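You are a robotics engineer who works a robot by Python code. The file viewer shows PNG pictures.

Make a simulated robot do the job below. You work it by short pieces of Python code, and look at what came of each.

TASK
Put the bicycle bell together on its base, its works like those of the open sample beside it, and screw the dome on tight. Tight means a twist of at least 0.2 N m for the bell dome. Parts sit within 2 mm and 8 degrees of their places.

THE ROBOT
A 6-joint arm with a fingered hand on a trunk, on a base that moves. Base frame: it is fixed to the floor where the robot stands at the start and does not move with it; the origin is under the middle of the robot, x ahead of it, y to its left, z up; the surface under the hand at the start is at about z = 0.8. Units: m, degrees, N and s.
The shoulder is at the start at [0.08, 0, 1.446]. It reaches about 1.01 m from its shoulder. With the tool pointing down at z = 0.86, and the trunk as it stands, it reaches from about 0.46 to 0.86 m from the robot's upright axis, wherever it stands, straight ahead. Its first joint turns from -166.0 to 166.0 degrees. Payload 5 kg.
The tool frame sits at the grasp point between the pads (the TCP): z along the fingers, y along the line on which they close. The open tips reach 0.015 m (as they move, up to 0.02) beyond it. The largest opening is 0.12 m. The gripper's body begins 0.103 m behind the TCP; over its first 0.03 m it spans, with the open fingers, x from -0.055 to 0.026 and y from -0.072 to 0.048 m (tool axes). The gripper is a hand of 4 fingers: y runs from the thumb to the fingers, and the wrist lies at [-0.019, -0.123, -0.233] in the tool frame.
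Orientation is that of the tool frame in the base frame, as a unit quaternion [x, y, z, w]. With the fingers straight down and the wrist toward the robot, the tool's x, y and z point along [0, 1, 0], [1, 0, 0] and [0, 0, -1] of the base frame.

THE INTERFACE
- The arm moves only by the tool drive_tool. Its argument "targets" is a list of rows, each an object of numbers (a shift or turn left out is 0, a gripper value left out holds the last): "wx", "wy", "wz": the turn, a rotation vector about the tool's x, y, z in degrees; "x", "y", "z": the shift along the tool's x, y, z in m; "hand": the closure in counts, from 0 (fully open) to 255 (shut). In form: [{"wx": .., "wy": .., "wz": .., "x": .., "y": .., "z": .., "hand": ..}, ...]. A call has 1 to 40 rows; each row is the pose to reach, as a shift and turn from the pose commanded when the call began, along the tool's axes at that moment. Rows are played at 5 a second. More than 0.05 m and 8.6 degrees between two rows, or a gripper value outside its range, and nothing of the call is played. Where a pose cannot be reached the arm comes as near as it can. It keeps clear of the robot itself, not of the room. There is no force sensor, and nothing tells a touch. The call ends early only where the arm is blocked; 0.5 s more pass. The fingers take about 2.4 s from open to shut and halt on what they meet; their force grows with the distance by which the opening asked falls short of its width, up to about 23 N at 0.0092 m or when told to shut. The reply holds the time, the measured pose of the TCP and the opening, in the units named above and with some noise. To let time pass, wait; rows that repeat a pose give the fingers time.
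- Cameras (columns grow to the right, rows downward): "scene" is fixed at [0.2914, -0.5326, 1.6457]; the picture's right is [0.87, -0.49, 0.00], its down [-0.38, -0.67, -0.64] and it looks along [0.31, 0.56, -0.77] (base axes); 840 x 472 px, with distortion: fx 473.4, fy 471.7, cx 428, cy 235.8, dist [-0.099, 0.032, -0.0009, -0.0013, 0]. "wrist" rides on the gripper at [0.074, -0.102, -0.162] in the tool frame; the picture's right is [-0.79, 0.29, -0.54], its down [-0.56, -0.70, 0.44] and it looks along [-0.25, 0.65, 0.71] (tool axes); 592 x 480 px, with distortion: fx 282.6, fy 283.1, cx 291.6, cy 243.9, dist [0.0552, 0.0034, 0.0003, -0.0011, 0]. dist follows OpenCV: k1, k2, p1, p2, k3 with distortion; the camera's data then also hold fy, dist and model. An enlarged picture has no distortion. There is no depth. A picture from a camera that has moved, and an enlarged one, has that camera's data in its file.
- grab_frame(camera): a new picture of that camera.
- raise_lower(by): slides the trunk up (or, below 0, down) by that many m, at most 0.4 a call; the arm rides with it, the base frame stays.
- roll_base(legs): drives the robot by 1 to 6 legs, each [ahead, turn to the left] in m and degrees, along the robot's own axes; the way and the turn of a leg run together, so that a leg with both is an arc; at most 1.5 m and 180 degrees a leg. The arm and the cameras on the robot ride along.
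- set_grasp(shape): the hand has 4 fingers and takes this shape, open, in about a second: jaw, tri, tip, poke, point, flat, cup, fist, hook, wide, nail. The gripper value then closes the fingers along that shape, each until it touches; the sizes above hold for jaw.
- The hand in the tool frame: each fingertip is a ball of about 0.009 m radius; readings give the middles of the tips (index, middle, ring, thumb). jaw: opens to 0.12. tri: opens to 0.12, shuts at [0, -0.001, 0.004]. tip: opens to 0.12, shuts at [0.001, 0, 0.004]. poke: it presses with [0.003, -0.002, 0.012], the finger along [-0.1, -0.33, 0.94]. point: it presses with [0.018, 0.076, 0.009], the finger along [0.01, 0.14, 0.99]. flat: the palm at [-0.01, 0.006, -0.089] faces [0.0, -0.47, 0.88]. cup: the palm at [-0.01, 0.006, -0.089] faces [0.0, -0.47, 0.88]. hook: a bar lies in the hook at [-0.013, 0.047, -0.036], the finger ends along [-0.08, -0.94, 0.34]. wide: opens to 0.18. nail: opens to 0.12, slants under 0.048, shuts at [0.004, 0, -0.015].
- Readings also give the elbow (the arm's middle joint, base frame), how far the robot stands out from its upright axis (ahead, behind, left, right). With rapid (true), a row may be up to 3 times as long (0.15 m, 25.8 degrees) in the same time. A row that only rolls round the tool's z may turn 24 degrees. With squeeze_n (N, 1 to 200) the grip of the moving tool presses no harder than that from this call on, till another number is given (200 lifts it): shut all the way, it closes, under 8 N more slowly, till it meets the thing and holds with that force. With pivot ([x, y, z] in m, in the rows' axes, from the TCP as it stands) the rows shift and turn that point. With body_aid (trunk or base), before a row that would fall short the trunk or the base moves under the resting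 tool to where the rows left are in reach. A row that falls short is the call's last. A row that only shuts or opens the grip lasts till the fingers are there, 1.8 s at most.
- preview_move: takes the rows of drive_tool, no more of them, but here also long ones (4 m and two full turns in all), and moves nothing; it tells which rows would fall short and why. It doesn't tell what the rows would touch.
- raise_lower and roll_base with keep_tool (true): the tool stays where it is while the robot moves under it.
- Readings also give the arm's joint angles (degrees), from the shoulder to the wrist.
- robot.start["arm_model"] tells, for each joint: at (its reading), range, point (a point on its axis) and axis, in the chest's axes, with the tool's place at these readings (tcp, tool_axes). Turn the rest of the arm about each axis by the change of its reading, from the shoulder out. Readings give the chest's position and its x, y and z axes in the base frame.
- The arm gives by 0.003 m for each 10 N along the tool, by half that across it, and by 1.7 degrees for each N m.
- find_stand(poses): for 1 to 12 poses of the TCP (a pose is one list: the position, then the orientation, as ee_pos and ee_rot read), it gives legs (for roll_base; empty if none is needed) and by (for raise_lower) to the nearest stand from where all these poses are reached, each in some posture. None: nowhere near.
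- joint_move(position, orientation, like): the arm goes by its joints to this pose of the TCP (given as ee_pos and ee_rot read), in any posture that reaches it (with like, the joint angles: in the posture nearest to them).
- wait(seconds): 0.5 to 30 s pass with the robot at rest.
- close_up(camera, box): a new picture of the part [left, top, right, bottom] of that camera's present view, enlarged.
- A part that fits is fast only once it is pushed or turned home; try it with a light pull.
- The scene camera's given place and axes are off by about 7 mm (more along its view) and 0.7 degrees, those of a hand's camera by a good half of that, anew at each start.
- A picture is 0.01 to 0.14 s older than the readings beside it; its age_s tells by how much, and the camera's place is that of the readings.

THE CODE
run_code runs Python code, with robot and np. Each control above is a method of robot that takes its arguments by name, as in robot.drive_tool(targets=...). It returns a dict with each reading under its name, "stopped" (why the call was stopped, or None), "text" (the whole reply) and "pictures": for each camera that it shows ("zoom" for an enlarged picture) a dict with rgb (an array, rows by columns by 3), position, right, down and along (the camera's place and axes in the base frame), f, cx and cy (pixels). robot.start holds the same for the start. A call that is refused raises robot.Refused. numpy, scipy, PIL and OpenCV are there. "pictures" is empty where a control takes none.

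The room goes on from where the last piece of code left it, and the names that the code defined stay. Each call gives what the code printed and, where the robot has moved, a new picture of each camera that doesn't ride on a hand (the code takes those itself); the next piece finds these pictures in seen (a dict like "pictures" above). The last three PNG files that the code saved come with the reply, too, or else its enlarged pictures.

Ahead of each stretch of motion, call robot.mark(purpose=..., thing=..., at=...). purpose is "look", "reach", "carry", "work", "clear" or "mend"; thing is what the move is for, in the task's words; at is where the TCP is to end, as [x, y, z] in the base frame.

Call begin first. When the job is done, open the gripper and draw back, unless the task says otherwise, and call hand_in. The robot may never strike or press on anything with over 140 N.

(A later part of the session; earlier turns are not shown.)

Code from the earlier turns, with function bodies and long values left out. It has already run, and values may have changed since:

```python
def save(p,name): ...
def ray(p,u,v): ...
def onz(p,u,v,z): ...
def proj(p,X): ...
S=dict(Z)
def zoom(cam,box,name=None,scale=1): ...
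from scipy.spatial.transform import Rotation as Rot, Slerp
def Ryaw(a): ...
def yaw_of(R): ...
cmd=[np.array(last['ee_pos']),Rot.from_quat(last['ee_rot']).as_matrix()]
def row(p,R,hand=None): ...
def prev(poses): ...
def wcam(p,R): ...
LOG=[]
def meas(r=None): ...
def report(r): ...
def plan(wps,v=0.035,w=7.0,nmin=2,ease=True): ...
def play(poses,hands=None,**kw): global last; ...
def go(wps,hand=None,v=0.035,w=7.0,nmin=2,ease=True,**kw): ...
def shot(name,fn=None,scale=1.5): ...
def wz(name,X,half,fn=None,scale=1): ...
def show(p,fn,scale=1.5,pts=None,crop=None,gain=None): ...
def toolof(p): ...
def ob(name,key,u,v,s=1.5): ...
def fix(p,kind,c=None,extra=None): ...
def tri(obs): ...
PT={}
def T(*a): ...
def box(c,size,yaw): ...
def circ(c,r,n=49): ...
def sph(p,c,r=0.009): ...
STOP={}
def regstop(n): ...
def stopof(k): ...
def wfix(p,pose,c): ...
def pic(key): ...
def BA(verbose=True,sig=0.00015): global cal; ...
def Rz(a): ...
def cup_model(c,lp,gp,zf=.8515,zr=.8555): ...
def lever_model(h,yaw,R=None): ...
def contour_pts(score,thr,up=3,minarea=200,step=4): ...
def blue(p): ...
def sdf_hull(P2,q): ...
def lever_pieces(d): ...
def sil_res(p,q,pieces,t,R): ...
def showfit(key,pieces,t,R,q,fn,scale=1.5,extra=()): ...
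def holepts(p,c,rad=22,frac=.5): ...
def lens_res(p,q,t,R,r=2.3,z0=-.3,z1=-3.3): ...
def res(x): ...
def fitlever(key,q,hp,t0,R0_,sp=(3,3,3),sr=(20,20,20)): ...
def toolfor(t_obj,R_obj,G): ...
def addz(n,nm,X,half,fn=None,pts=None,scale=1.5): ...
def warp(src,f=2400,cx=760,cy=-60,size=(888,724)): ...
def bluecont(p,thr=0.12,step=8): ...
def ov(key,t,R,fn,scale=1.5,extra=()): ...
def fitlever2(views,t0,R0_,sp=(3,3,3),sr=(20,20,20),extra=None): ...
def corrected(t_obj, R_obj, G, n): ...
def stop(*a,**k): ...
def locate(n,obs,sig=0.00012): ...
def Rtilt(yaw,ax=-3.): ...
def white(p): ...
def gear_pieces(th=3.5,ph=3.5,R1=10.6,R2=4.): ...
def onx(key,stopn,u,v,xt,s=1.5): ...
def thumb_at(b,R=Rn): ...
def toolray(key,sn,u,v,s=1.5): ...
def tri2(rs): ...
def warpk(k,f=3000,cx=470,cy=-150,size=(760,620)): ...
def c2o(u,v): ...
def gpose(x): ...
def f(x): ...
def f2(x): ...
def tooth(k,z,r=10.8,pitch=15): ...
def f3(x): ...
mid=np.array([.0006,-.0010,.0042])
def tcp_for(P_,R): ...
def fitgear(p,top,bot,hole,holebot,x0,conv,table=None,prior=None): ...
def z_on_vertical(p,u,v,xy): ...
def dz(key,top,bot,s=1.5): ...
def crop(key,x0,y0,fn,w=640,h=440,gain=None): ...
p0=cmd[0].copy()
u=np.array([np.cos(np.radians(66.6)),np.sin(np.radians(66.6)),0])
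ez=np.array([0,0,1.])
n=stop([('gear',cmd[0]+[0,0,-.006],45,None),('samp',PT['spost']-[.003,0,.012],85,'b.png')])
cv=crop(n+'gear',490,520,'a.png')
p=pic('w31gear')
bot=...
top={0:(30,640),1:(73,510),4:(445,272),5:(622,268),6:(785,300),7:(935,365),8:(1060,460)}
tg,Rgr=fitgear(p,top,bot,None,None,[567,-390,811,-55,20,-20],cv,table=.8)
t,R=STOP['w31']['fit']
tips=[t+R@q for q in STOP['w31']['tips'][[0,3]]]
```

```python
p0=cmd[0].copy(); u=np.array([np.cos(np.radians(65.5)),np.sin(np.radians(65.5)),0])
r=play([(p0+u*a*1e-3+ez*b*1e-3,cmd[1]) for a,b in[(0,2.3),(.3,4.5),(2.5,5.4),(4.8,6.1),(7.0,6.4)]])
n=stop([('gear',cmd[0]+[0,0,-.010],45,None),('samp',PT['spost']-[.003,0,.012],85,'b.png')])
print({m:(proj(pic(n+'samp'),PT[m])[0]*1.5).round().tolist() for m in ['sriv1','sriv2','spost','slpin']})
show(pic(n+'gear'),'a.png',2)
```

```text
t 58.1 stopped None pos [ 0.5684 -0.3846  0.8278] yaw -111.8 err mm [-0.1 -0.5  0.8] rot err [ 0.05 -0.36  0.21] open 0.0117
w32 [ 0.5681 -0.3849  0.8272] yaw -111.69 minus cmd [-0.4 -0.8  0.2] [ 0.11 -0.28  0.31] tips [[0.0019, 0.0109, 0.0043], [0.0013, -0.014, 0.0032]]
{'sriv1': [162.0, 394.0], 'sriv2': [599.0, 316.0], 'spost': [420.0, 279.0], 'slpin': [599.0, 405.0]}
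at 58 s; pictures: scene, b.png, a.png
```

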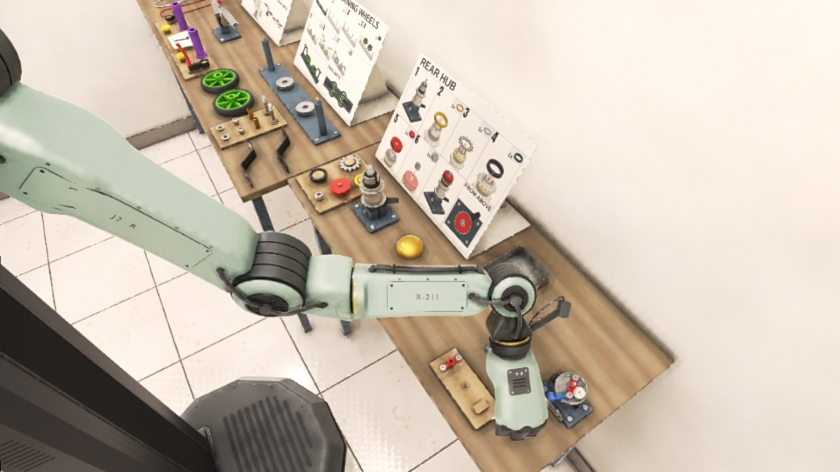

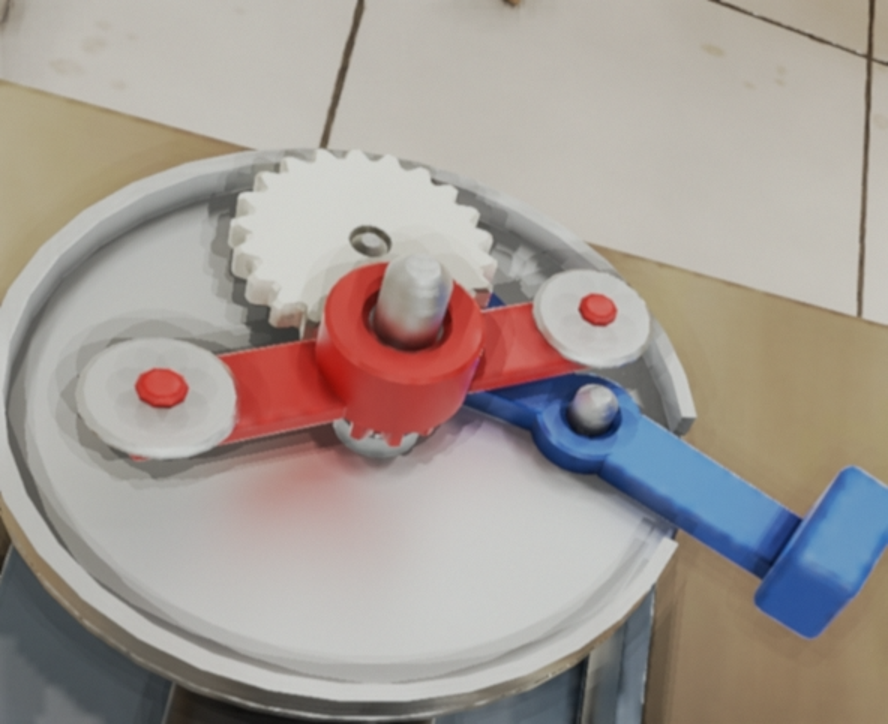

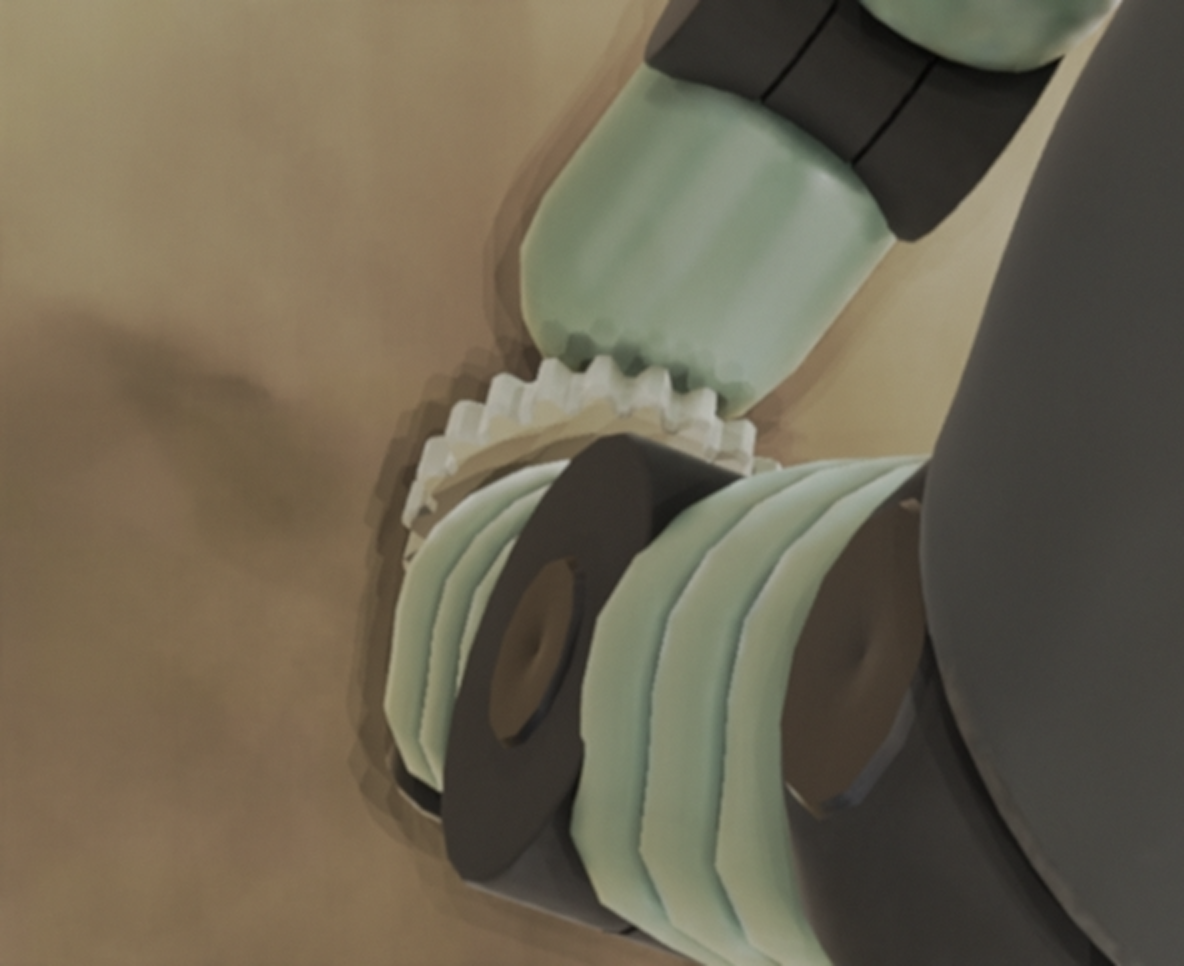

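```python
g=cmd[0]+cmd[1]@np.array([0,-0.003,0.006])
n=stop([('gear',g,28,'a.png')],'b.png'); print(n)
r=robot.grab_frame(camera='scene'); S['full33']=r['pictures']['scene']
show(pic('full33'),'c.png',1.5)
```

```text
w33 [ 0.5681 -0.3849  0.8272] yaw -111.69 minus cmd [-0.4 -0.8  0.2] [ 0.11 -0.28  0.31] tips [[0.0019, 0.0109, 0.0043], [0.0013, -0.014, 0.0032]]
w33
at 58 s; pictures: b.png, a.png, c.png
```

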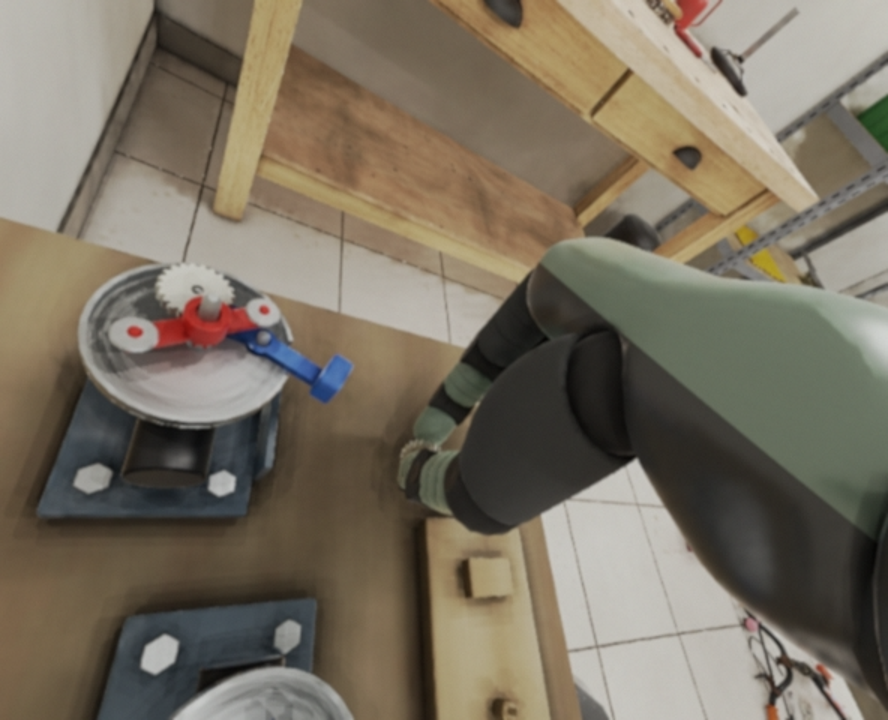

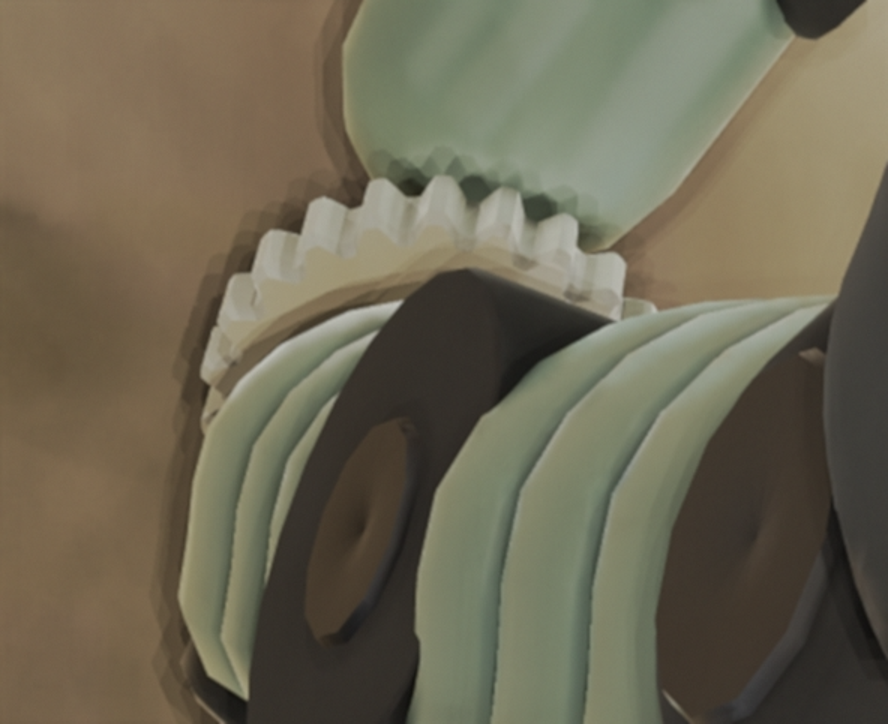

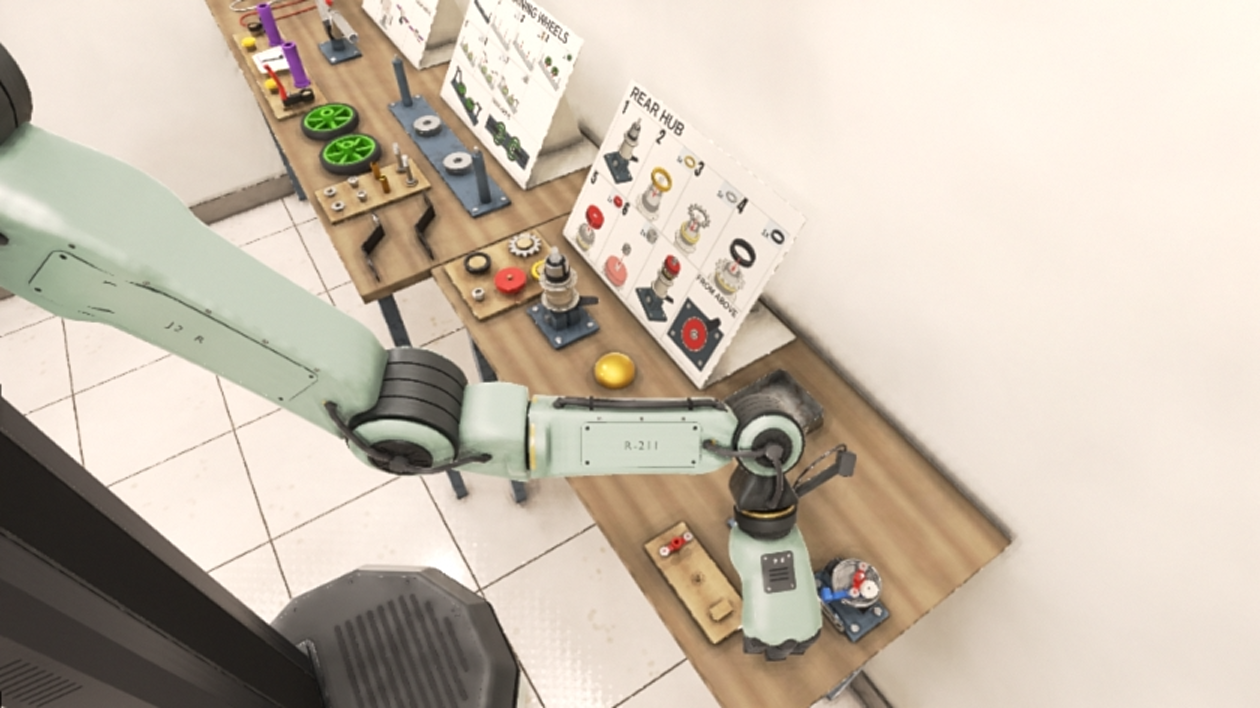

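```python
t,R=STOP['w33']['fit']
Gc=np.array([-0.0001,-0.0057,0.0079]); Ga=np.array([0.054,-0.897,-0.438]); Ga/=np.linalg.norm(Ga)
def ring(c,a,r,n=45):
    a=np.array(a,float)/np.linalg.norm(a); u=np.cross(a,[0.3,0.1,0.9]); u/=np.linalg.norm(u); v=np.cross(a,u)
    th=np.linspace(0,2*np.pi,n); return np.array(c)+r*(np.outer(np.cos(th),u)+np.outer(np.sin(th),v))
c=t+R@Gc; a=R@Ga
show(pic('w33gear'),'a.png',1.5,[ring(c,a,.0108),ring(c-.004*a,a,.0108)])
def Rlean(yaw,al,ax=0): # al>0: tool +x side down
    return Ryaw(yaw)@Rot.from_euler('y',-al,degrees=True).as_matrix()@Rot.from_euler('x',ax,degrees=True).as_matrix()
print(Rlean(0,58).round(2))
print(Rtilt(-52,25)@Ga, Rtilt(-52,-25)@Ga)
for i,r in enumerate(LOG): print(i,r.get('clock'),np.round(r['ee_pos'],4),r['opening'],np.array(r['fingertips'])[[0,3]].tolist())
```

```text
[[ 0.    1.    0.  ]
 [ 0.53  0.   -0.85]
 [-0.85  0.   -0.53]]
[-0.3441  0.5282  0.7763] [-0.5721  0.82    0.0179]
0 3.6 [ 0.5804 -0.1002  0.9798] 0.0691 [[0.0006, 0.0435, 0.0051], [0.0007, -0.0437, 0.0039]]
1 5.3 [ 0.5313 -0.2495  0.9315] 0.0466 [[0.0006, 0.0304, 0.0056], [-0.0002, -0.0329, 0.0031]]
2 6.8 [ 0.5133 -0.332   0.8669] 0.0334 [[0.0002, 0.0247, 0.0046], [0.0015, -0.0244, 0.0026]]
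3 8.1 [ 0.5091 -0.3307  0.8262] 0.0311 [[0.0001, 0.026, 0.0056], [0.0, -0.0266, 0.0038]]
4 9.9 [ 0.5097 -0.3314  0.8264] 0.0112 [[0.0034, 0.0123, 0.0058], [0.0003, -0.0149, 0.0039]]
5 12.4 [ 0.5938 -0.2715  0.8762] 0.0095 [[0.0017, 0.012, 0.0049], [0.0003, -0.0149, 0.0039]]
6 13.3 [ 0.5918 -0.2715  0.8696] 0.0095 [[0.0017, 0.012, 0.0049], [0.0005, -0.0157, 0.0024]]
7 13.9 [ 0.5926 -0.2722  0.8649] 0.0094 [[0.0017, 0.012, 0.0049], [0.0005, -0.0157, 0.0024]]
8 14.5 [ 0.5929 -0.2711  0.8625] 0.0094 [[0.0017, 0.012, 0.0049], [0.0005, -0.0157, 0.0024]]
9 16.2 [ 0.5929 -0.2712  0.8625] 0.0331 [[0.0009, 0.0262, 0.0049], [0.0008, -0.027, 0.0032]]
10 20.8 [ 0.5271 -0.2836  0.8302] 0.0371 [[0.0006, 0.0276, 0.0054], [-0.0002, -0.0294, 0.0033]]
11 22.5 [ 0.527  -0.2834  0.8306] 0.0163 [[0.0031, 0.0152, 0.0055], [-0.0001, -0.019, 0.003]]
12 25.6 [ 0.6419 -0.2882  0.8771] 0.0 [[0.0026, 0.0058, 0.0047], [-0.0018, -0.0109, 0.0042]]
13 27.1 [ 0.6195 -0.295   0.9153] 0.0 [[0.0029, 0.0062, 0.0044], [-0.0012, -0.0085, 0.0042]]
14 30.8 [ 0.5838 -0.2996  0.8993] 0.038 [[0.0031, 0.0267, -0.0146], [0.0027, -0.0279, -0.0171]]
15 33.6 [ 0.5853 -0.3055  0.7977] 0.029 [[0.0039, 0.0246, -0.0149], [0.0025, -0.0247, -0.0166]]
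16 34.8 [ 0.5855 -0.3172  0.798 ] 0.029 [[0.0039, 0.0246, -0.0149], [0.0025, -0.0247, -0.0166]]
17 36.5 [ 0.5673 -0.3094  0.7937] 0.029 [[0.0039, 0.0246, -0.0149], [0.0025, -0.0247, -0.0166]]
18 37.4 [ 0.5647 -0.3096  0.7938] 0.0218 [[0.0053, 0.0182, -0.0149], [0.0027, -0.02, -0.0171]]
19 38.1 [ 0.5644 -0.3089  0.7975] 0.017 [[0.005, 0.0162, -0.0144], [0.0027, -0.02, -0.0171]]
20 38.7 [ 0.5649 -0.3092  0.7999] 0.0142 [[0.0054, 0.0144, -0.0146], [0.0027, -0.0172, -0.0177]]
21 40.2 [ 0.5649 -0.3099  0.8468] 0.0398 [[0.0026, 0.0299, -0.0137], [0.0021, -0.0324, -0.0148]]
22 44.0 [ 0.5698 -0.3067  0.8153] 0.0242 [[0.0018, 0.022, 0.005], [-0.0011, -0.0218, 0.003]]
23 44.8 [ 0.5686 -0.3079  0.8165] 0.0263 [[0.0014, 0.0232, 0.004], [-0.0012, -0.0241, 0.0043]]
24 46.0 [ 0.5694 -0.3086  0.8163] 0.0136 [[0.0029, 0.0147, 0.0054], [-0.001, -0.0181, 0.004]]
25 47.5 [ 0.5804 -0.3407  0.8173] 0.036 [[0.0012, 0.0258, 0.0047], [-0.0004, -0.0268, 0.003]]
26 48.4 [ 0.5817 -0.34    0.8157] 0.0365 [[0.0012, 0.0258, 0.0047], [-0.0004, -0.0268, 0.003]]
27 50.7 [ 0.572  -0.3324  0.8155] 0.0185 [[0.0019, 0.0146, 0.0037], [0.0004, -0.018, 0.0031]]
28 51.9 [ 0.572  -0.3325  0.8156] 0.0105 [[0.0016, 0.0115, 0.005], [-0.0001, -0.0135, 0.0021]]
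29 52.6 [ 0.572  -0.3324  0.8159] 0.0072 [[0.0016, 0.0115, 0.005], [-0.0001, -0.0135, 0.0021]]
30 55.7 [ 0.5631 -0.3953  0.8158] 0.0125 [[0.0019, 0.0109, 0.0043], [0.0007, -0.0146, 0.0024]]
31 56.8 [ 0.5656 -0.3906  0.8183] 0.0117 [[0.0019, 0.0109, 0.0043], [0.0013, -0.014, 0.0032]]
32 58.1 [ 0.5684 -0.3846  0.8278] 0.0117 [[0.0019, 0.0109, 0.0043], [0.0013, -0.014, 0.0032]]
at 58 s; pictures: a.png
```

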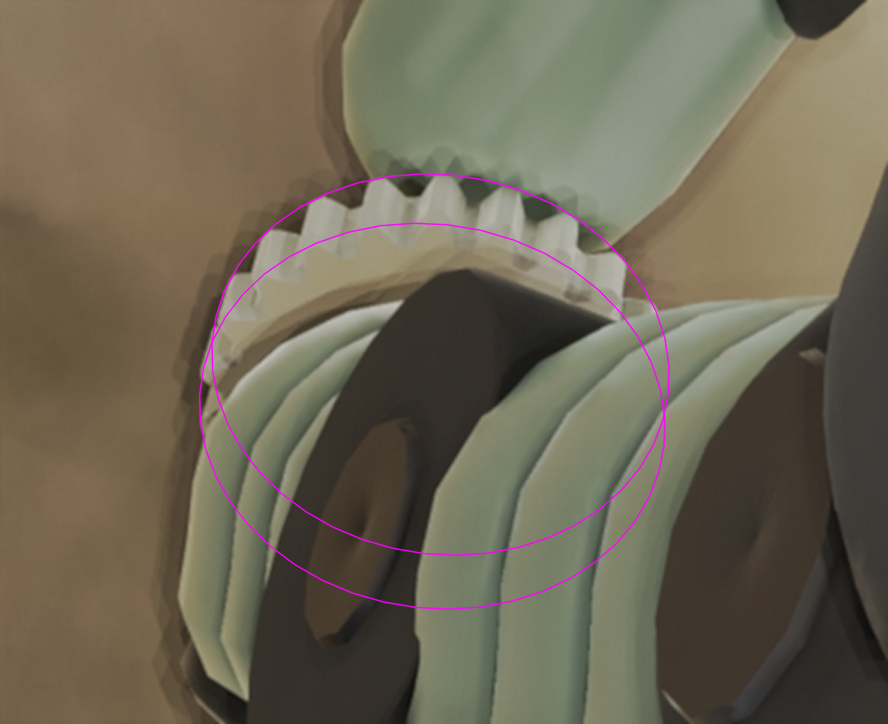

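```python
Rw=Rtilt(-52,-25.5)
W=np.array([0.555,-0.42,0.8095])   # disc mid-plane centre of the standing gear
Gm=Gc-0.002*Ga
pw=W-Rw@Gm; print(pw,Rw@Ga)
Rp=Rlean(35,58); pp=tcp_for(W,Rp)
Rq=Rlean(19,-32); pq=tcp_for([0.6415,-0.2903,0.865],Rq)
prev([(pw+[0,0,.006],Rw),(pw,Rw),(pw+[0,0,.04],Rw),(pp+[0,0,.03],Rp),(pp,Rp),(pp+[0,0,.06],Rp),(pq+[0,0,.03],Rq),(pq,Rq)])
print(mid)
```

```text
[ 0.555  -0.4197  0.8191] [-0.5722  0.8201  0.0092]
would fall short: row 7, 8 (row 7: the arm is stretched; short by 0.007 m and 4.0 degrees; the last pose is in reach with the trunk moved by -0.1 m; with body_aid the robot looks for a place from which the rows are in reach)
fingertips at the last pose, as now bent (base frame): [[0.653, -0.285, 0.865], [0.653, -0.334, 0.914], [0.657, -0.357, 0.91], [0.629, -0.294, 0.866]]
[ 0.0006 -0.001   0.0042]
at 58 s; pictures: scene
```

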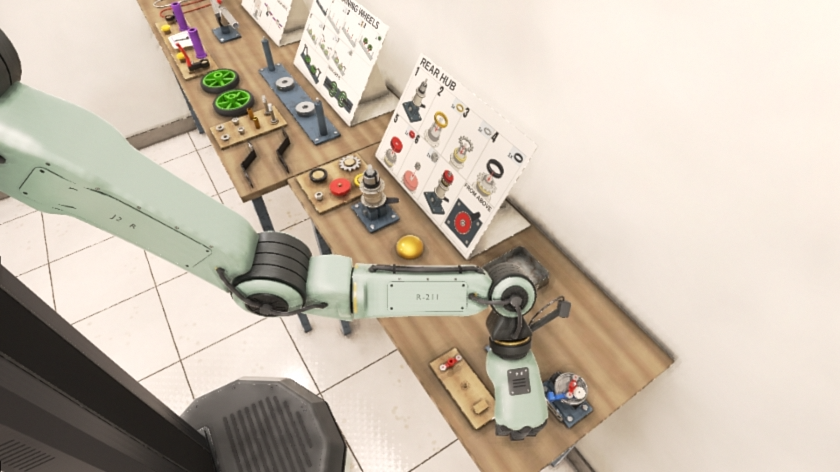

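```python
for yaw,al in [(19,62),(19,65),(19,68),(30,62),(35,60),(10,62),(-135,60),(-145,60),(-160,60)]:
    Rp=Rlean(35,al); pp=tcp_for(W,Rp)
    Rq=Rlean(yaw,al-90); pq=tcp_for([0.6415,-0.2903,0.865],Rq)
    mids=[(pq+[-.04,-.06,.03],Rlean(-50,0))] if yaw<-100 else []
    print(yaw,al); r=robot.preview_move(targets=[row(p,R) for p,R in [(pw+[0,0,.006],Rw),(pp+[0,0,.03],Rp),(pp,Rp),(pp+[0,0,.06],Rp)]+mids+[(pq+[0,0,.03],Rq),(pq,Rq)]]); print('   ',r['text'].split('\n')[0])
```

```text
19 62
    would fall short: row 6 (row 6: the arm is stretched; short by 0.031 m and 0.0 degrees; the last pose is in reach with the trunk moved by -0.05 m; with body_aid the robot looks for a place from which the rows are in reach)
19 65
    would fall short: row 6 (row 6: the arm is stretched; short by 0.009 m and 0.0 degrees; the last pose is in reach with the trunk moved by -0.15 m; with body_aid the robot looks for a place from which the rows are in reach)
19 68
    every row is in reach
30 62
    would fall short: row 5, 6 (row 5: the arm is stretched; short by 0.011 m and 7.0 degrees; the last pose is in reach with the trunk moved by -0.1 m; with body_aid the robot looks for a place from which the rows are in reach)
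35 60
    would fall short: row 5, 6 (row 5: the arm is stretched; short by 0.019 m and 13.0 degrees; the last pose is in reach with the trunk moved by -0.2 m; with body_aid the robot looks for a place from which the rows are in reach)
10 62
    every row is in reach
-135 60
    every row is in reach
-145 60
    every row is in reach
-160 60
    every row is in reach
at 58 s; pictures: scene
```

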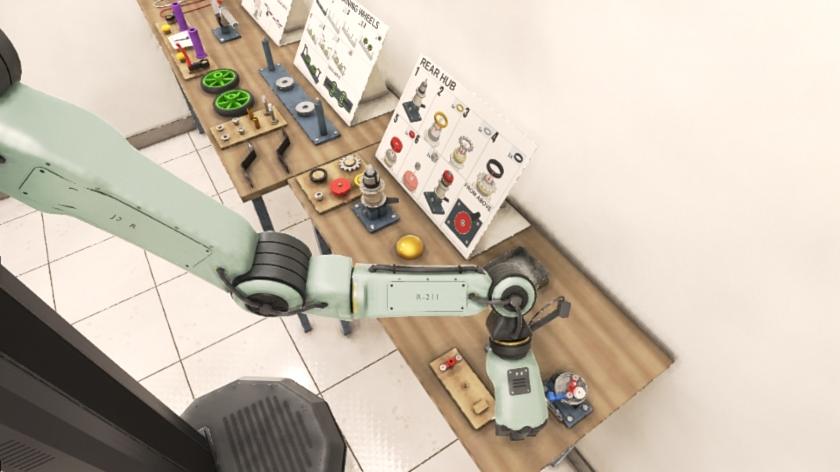

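```python
Rw=Rtilt(-47,-25.5)
W=np.array([0.565,-0.425,0.8095])
pw=W-Rw@Gm
Rp=Rlean(40,62); pp=tcp_for(W,Rp)
Rq=Rlean(10,-28); pq=tcp_for([0.6415,-0.2903,0.865],Rq)
r=robot.preview_move(targets=[row(p,R) for p,R in [(pw+[0,0,.006],Rw),(pw,Rw),(pp+[0,0,.03],Rp),(pp,Rp),(pp+[0,0,.06],Rp),(pq+[0,0,.03],Rq),(pq,Rq)]]); print(r['text'].split('\n')[0])
if r['text'].startswith('every'):
    robot.mark(purpose='mend',thing='gear',at=pw.round(4).tolist())
    go([(pw+[0,0,.006],Rtilt(-53,-23)),(pw+[0,0,.002],Rw)],w=6.5)
    g=cmd[0]+cmd[1]@np.array([0,-0.003,0.006])
    n=stop([('gear',g,28,None)],'b.png')
    t,R=STOP[n]['fit']; c=t+R@Gc; a=R@Ga
    show(pic(n+'gear'),'a.png',1.5,[ring(c,a,.0108),ring(c-.004*a,a,.0108)])
```

```text
every row is in reach
t 61.0 stopped None pos [ 0.565  -0.4233  0.8213] yaw -47.0 err mm [0.  1.4 0.2] rot err [ 0.04 -0.34  0.14] open 0.0117
w34 [ 0.565  -0.4237  0.8213] yaw -46.99 minus cmd [-0.   1.   0.2] [ 0.04 -0.28  0.12] tips [[0.0021, 0.0101, 0.0041], [0.0009, -0.0138, 0.0019]]
at 61 s; pictures: scene, b.png, a.png
```

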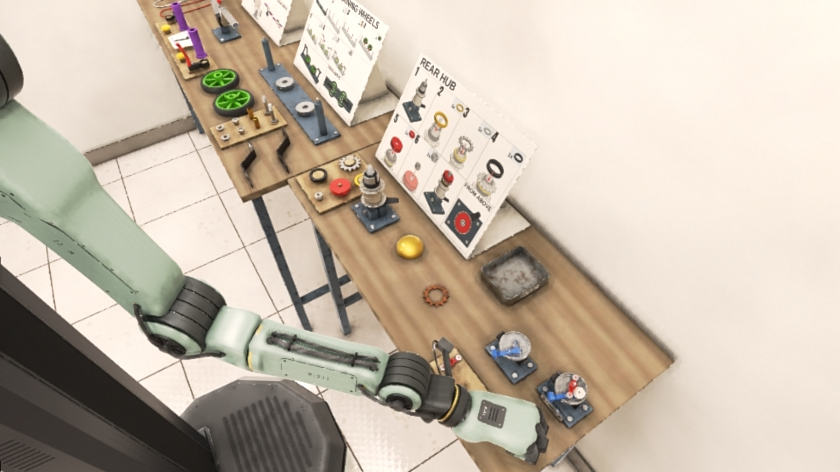

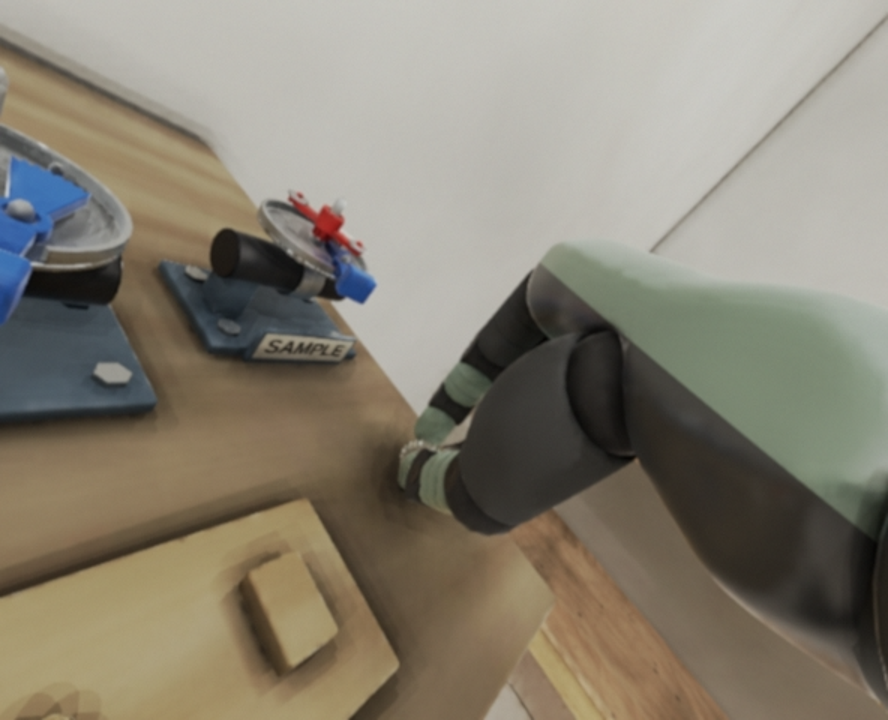

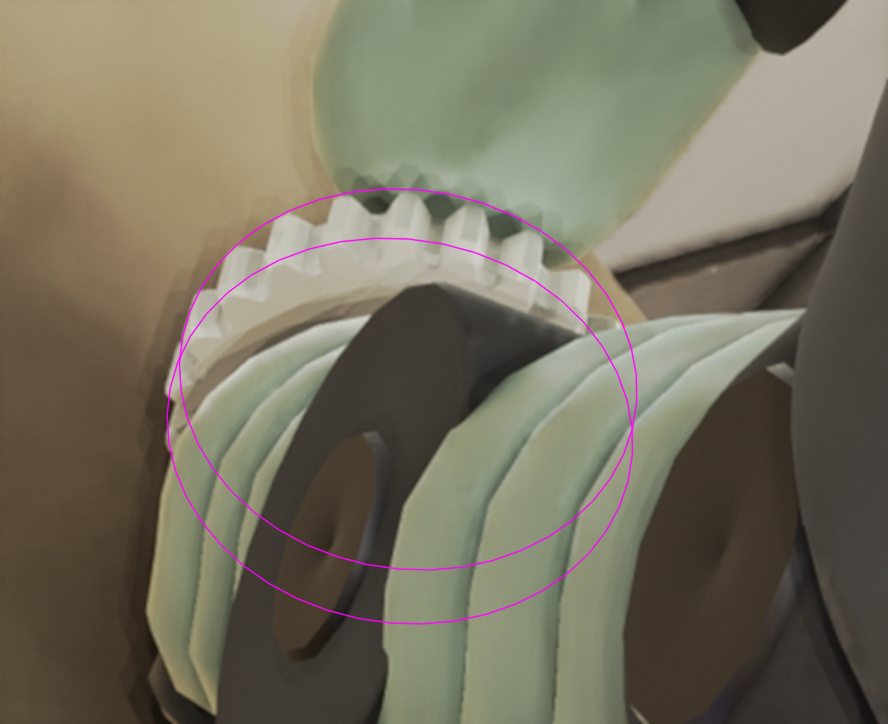

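```python
p0=cmd[0].copy(); R_=cmd[1]
robot.mark(purpose='mend',thing='gear',at=(p0+[0,0,-.0015]).round(4).tolist())
play([(p0+[0,0,-.0013],R_),(p0+[0,0,-.0025],R_),(p0+[0,0,-.0025],R_),(p0+[0,0,-.0015],R_)],[233,233,233,221])
g=cmd[0]+cmd[1]@np.array([0,-0.003,0.006])
n=stop([('gear',g,28,None)],'b.png')
t,R=STOP[n]['fit']; c=t+R@Gc; a=R@Ga
show(pic(n+'gear'),'a.png',1.5,[ring(c,a,.0108),ring(c-.004*a,a,.0108)])
```

```text
t 62.4 stopped None pos [ 0.5651 -0.4248  0.8215] yaw -47.0 err mm [ 0.1 -0.1  1.9] rot err [ 0.08 -0.45  0.17] open 0.0148
w35 [ 0.5658 -0.4252  0.8217] yaw -47.07 minus cmd [ 0.8 -0.5  2.1] [ 0.07 -0.48  0.12] tips [[0.0015, 0.016, 0.0049], [0.0008, -0.0145, 0.0029]]
at 62 s; pictures: scene, b.png, a.png
```

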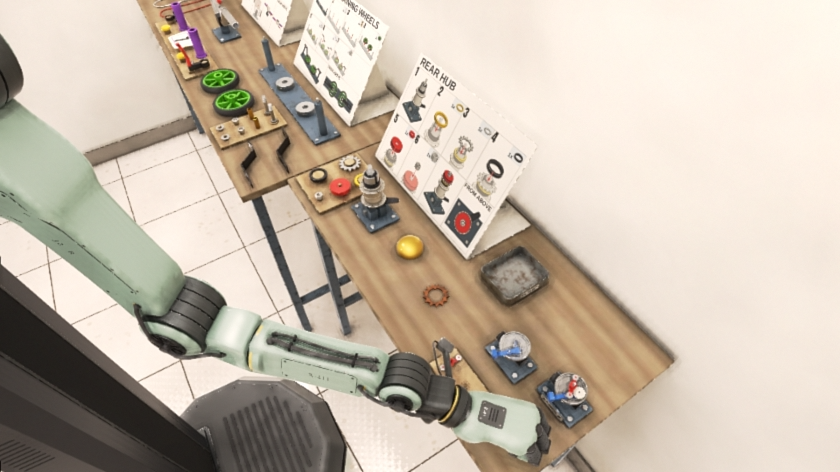

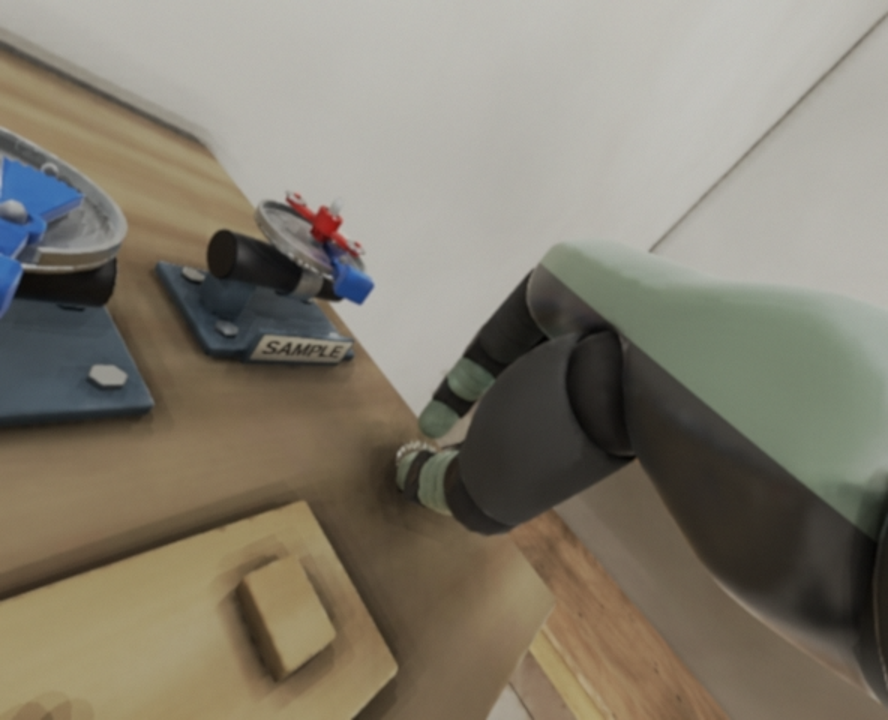

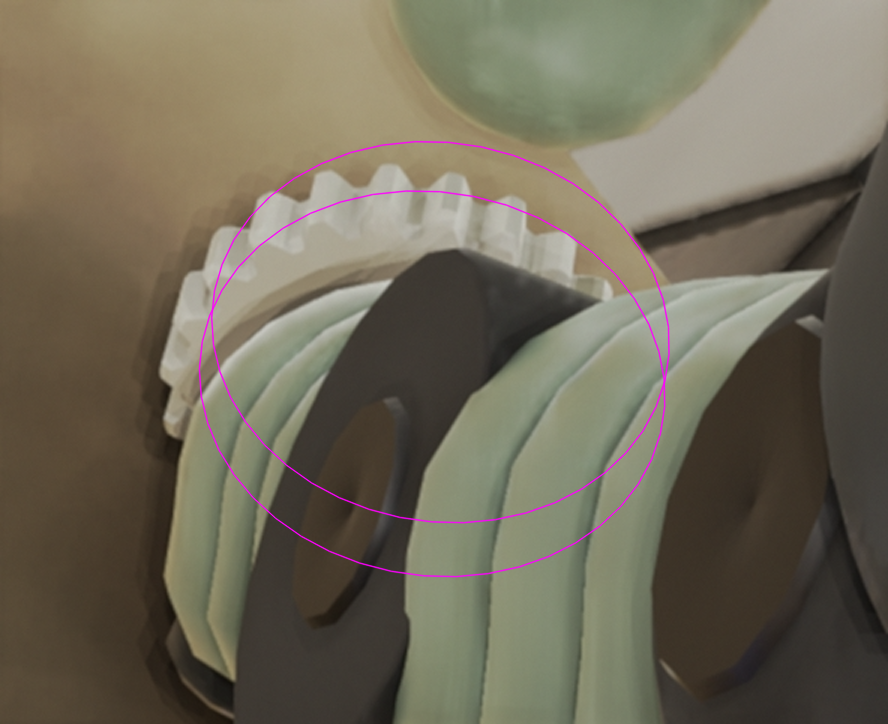

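```python
def hspheres(h):
    return [('ib',(0.001,h,0.005),.0095),('idip',(0.005,h+.016,-.018),.010),('ipip',(0.009,.053+.4*(h-.011),-.05),.011),('iprox',(.013,.046,-.072),.012),('imcp',(.016,.035,-.095),.013),
     ('tb',(0,-h,.003),.0105),('tip',(0,-h-.02,-.025),.013),('tmp',(-.005,-.055,-.065),.02),('tbase',(-.005,-.045,-.12),.033),('palm1',(.012,.0,-.12),.017),('palm2',(-.045,.025,-.085),.015),('palm3',(-.04,-.02,-.13),.02),
     ('rpip',(-.041,.028,-.044),.0105),('mpip',(-.018,.041,-.039),.0105),('rdip',(-.037,.003,-.05),.0105),('mdip',(-.014,.014,-.043),.0105),('cam',(.074,-.102,-.162),.03),('wr',(-.019,-.123,-.233),.045)]
def boxd(c,lo,hi): return np.linalg.norm(np.maximum(0,np.maximum(np.array(lo)-c,c-np.array(hi))))
def cyld(c,xy,r,z0,z1): return np.hypot(max(0,np.linalg.norm(c[:2]-xy)-r),max(0,z0-c[2],c[2]-z1))
OBS={'table':lambda c:boxd(c,(.48,-.475,.7),(.9,.5,.8)),'board':lambda c:boxd(c,(.492,-.359,.8),(.561,-.20,.8083)),'block':lambda c:boxd(c,(.516,-.339,.8),(.542,-.322,.8168)),
 'peg':lambda c:cyld(c,[.5269,-.283],.005,.8,.8255),'striker':lambda c:boxd(c,(.499,-.243,.8),(.549,-.228,.831)),'pad':lambda c:boxd(c,(.5877,-.28,.848),(.603,-.262,.862)),
 'cup':lambda c:cyld(c,[.6365,-.276],.029,.8,.856),'post':lambda c:cyld(c,[.6365,-.276],.0025,.8,.8785),'scup':lambda c:cyld(c,[.6743,-.3938],.029,.8,.868),'spost':lambda c:cyld(c,[.6743,-.3938],.006,.8,.8786),'spad':lambda c:boxd(c,(.624,-.398,.85),(.641,-.38,.866))}
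def clear(poses,h,skip=(),top=5):
    res={}
    for i,(p,R) in enumerate(poses):
        for nm,c,r in hspheres(h):
            X=p+R@np.array(c)
            for o,f in OBS.items():
                if (nm,o) in skip: continue
                d=f(X)-r
                if d<res.get((nm,o),(9,))[0]: res[(nm,o)]=(d,i)
    print([(k,round(v[0]*1e3,1),v[1]) for k,v in sorted(res.items(),key=lambda a:a[1][0])[:top]],'of',len(poses))
clear([(pp,Rp)],.022)
p0=cmd[0].copy(); R_=cmd[1]; u=np.array([np.cos(np.radians(133)),np.sin(np.radians(133)),0])
first=[(p0+[0,0,.003]+.001*u,R_),(p0+[0,0,.008]+.003*u,R_),(p0+[0,0,.018]+.004*u,R_)]
save=list(cmd); cmd[0]=first[-1][0]
rest=plan([(p0+[0,0,.034]+.004*u,Rtilt(-38,-23)),(pp+[0,0,.034],Rp)],w=8.0*0.95); cmd[0]=save[0]
clear(rest,.022)
robot.mark(purpose='reach',thing='gear',at=(pp+[0,0,.034]).round(4).tolist())
play(first+rest,[221,212,212]+[183]*len(rest))
n=stop([('gear',W,22,'a.png')],'b.png')
p=pic('full33'); uv=proj(p,W)[0]; S['wheel']=zoom('scene',[uv[0]-35,min(uv[1]-20,432),uv[0]+35,min(uv[1]+20,472)],'c.png',1.5); print(uv)
```

```text
[(('ib', 'table'), np.float64(-0.7), 0), (('tb', 'table'), np.float64(0.1), 0), (('idip', 'table'), np.float64(6.0), 0), (('iprox', 'block'), np.float64(9.2), 0), (('tip', 'table'), np.float64(10.7), 0)] of 1
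[(('tb', 'table'), np.float64(22.3), 0), (('idip', 'spad'), np.float64(23.2), 8), (('ipip', 'spad'), np.float64(30.6), 10), (('ib', 'spad'), np.float64(33.2), 12), (('ib', 'table'), np.float64(33.3), 15)] of 16
t 66.8 stopped None pos [ 0.5636 -0.421   0.8453] yaw 40.0 err mm [ 0.   0.7 -0.7] rot err [ 0.14  0.03 -0.04] open 0.0341
w36 [ 0.5639 -0.4215  0.8454] yaw 39.98 minus cmd [ 0.3  0.3 -0.6] [ 0.05  0.02 -0.02] tips [[0.0014, 0.0261, 0.0062], [-0.0001, -0.0281, 0.0029]]
[527.2481 443.2347]
at 67 s; pictures: scene, b.png, a.png, c.png
```

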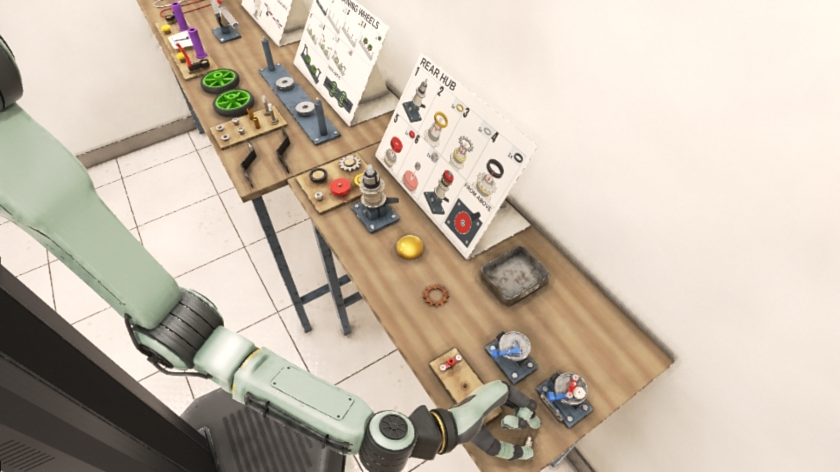

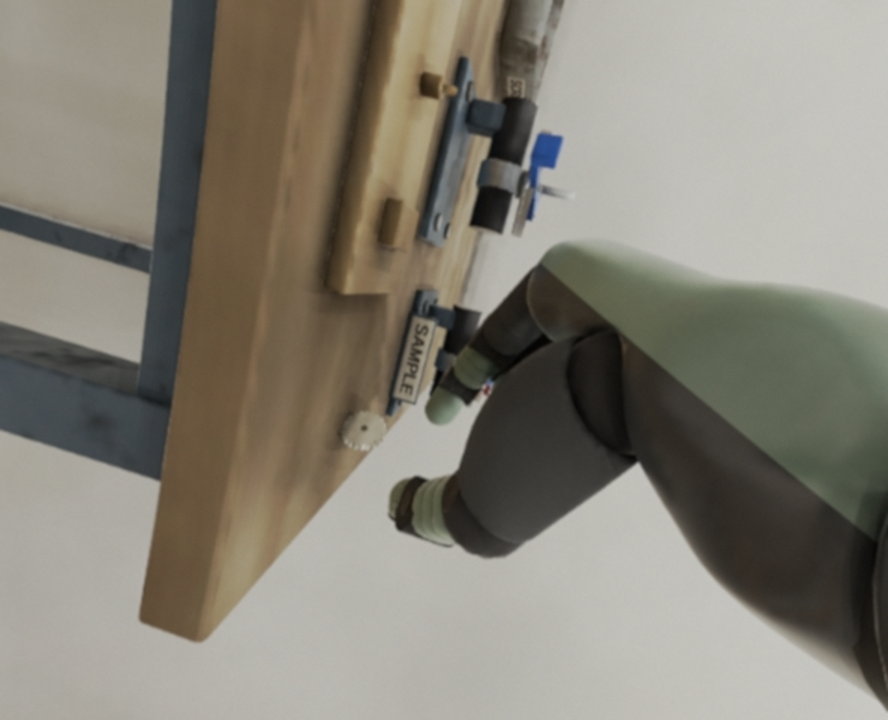

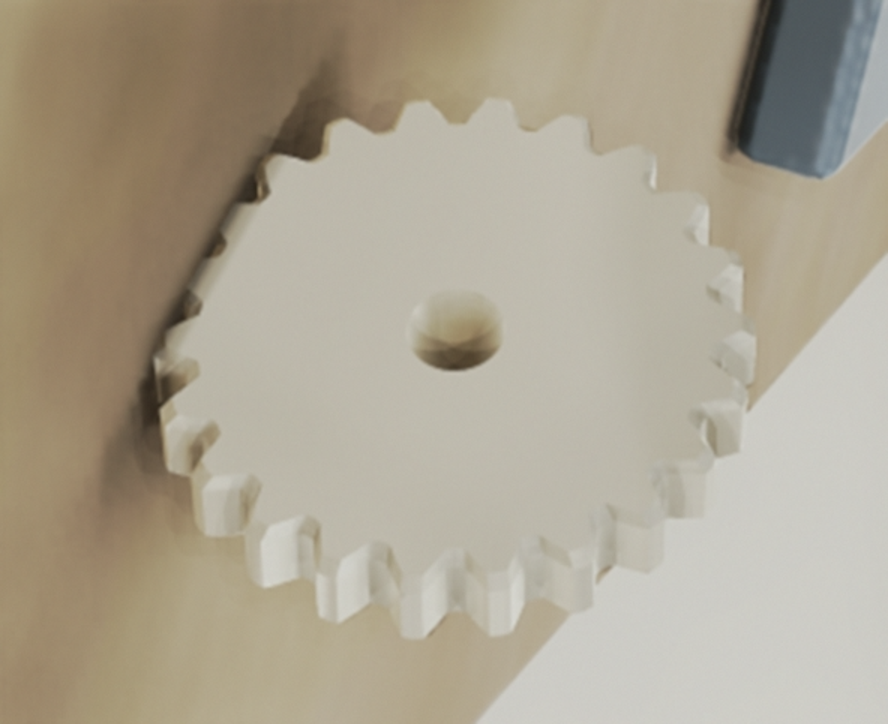

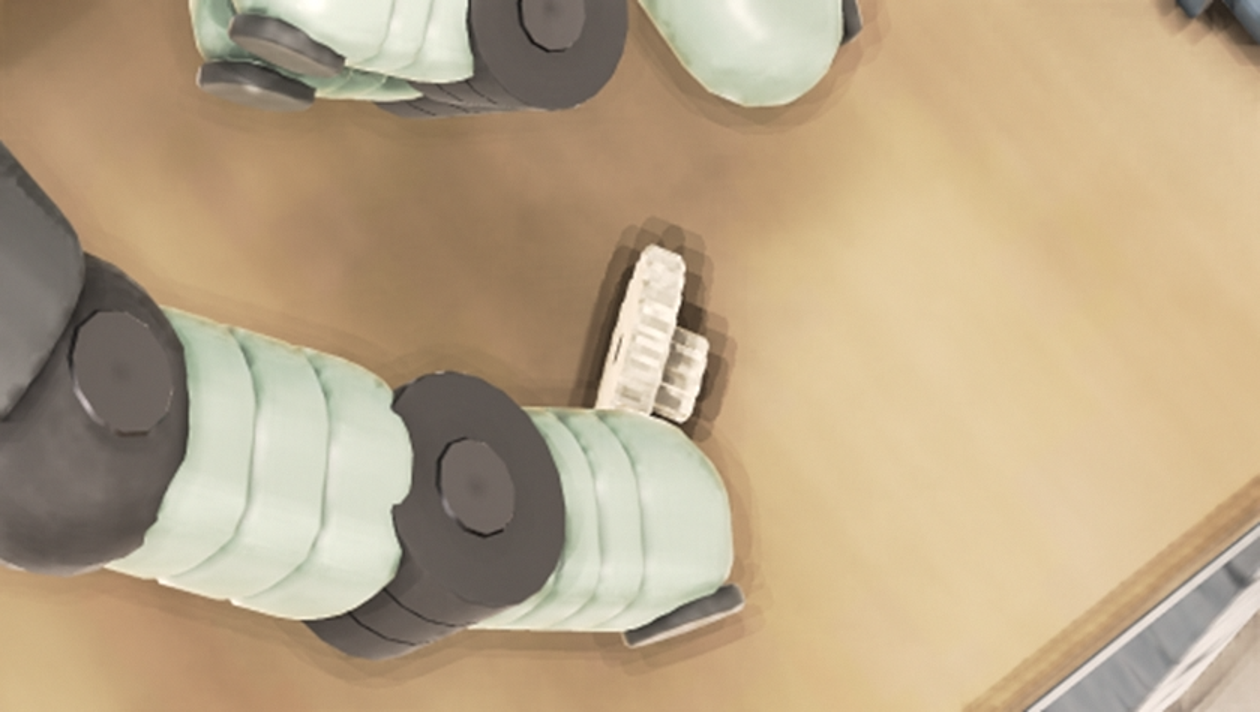

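```python
show(pic('w36gear'),'a.png',2.2,gain=(140,215))
addz('w36','marks',np.array([0.63,-0.28,0.86]),45,'b.png')
S['wheel2']=zoom('scene',[515,432,545,454],'c.png',1.5); print(S['wheel2']['rgb'].shape)
```

```text
(475, 840, 3)
at 67 s; pictures: a.png, b.png, c.png
```

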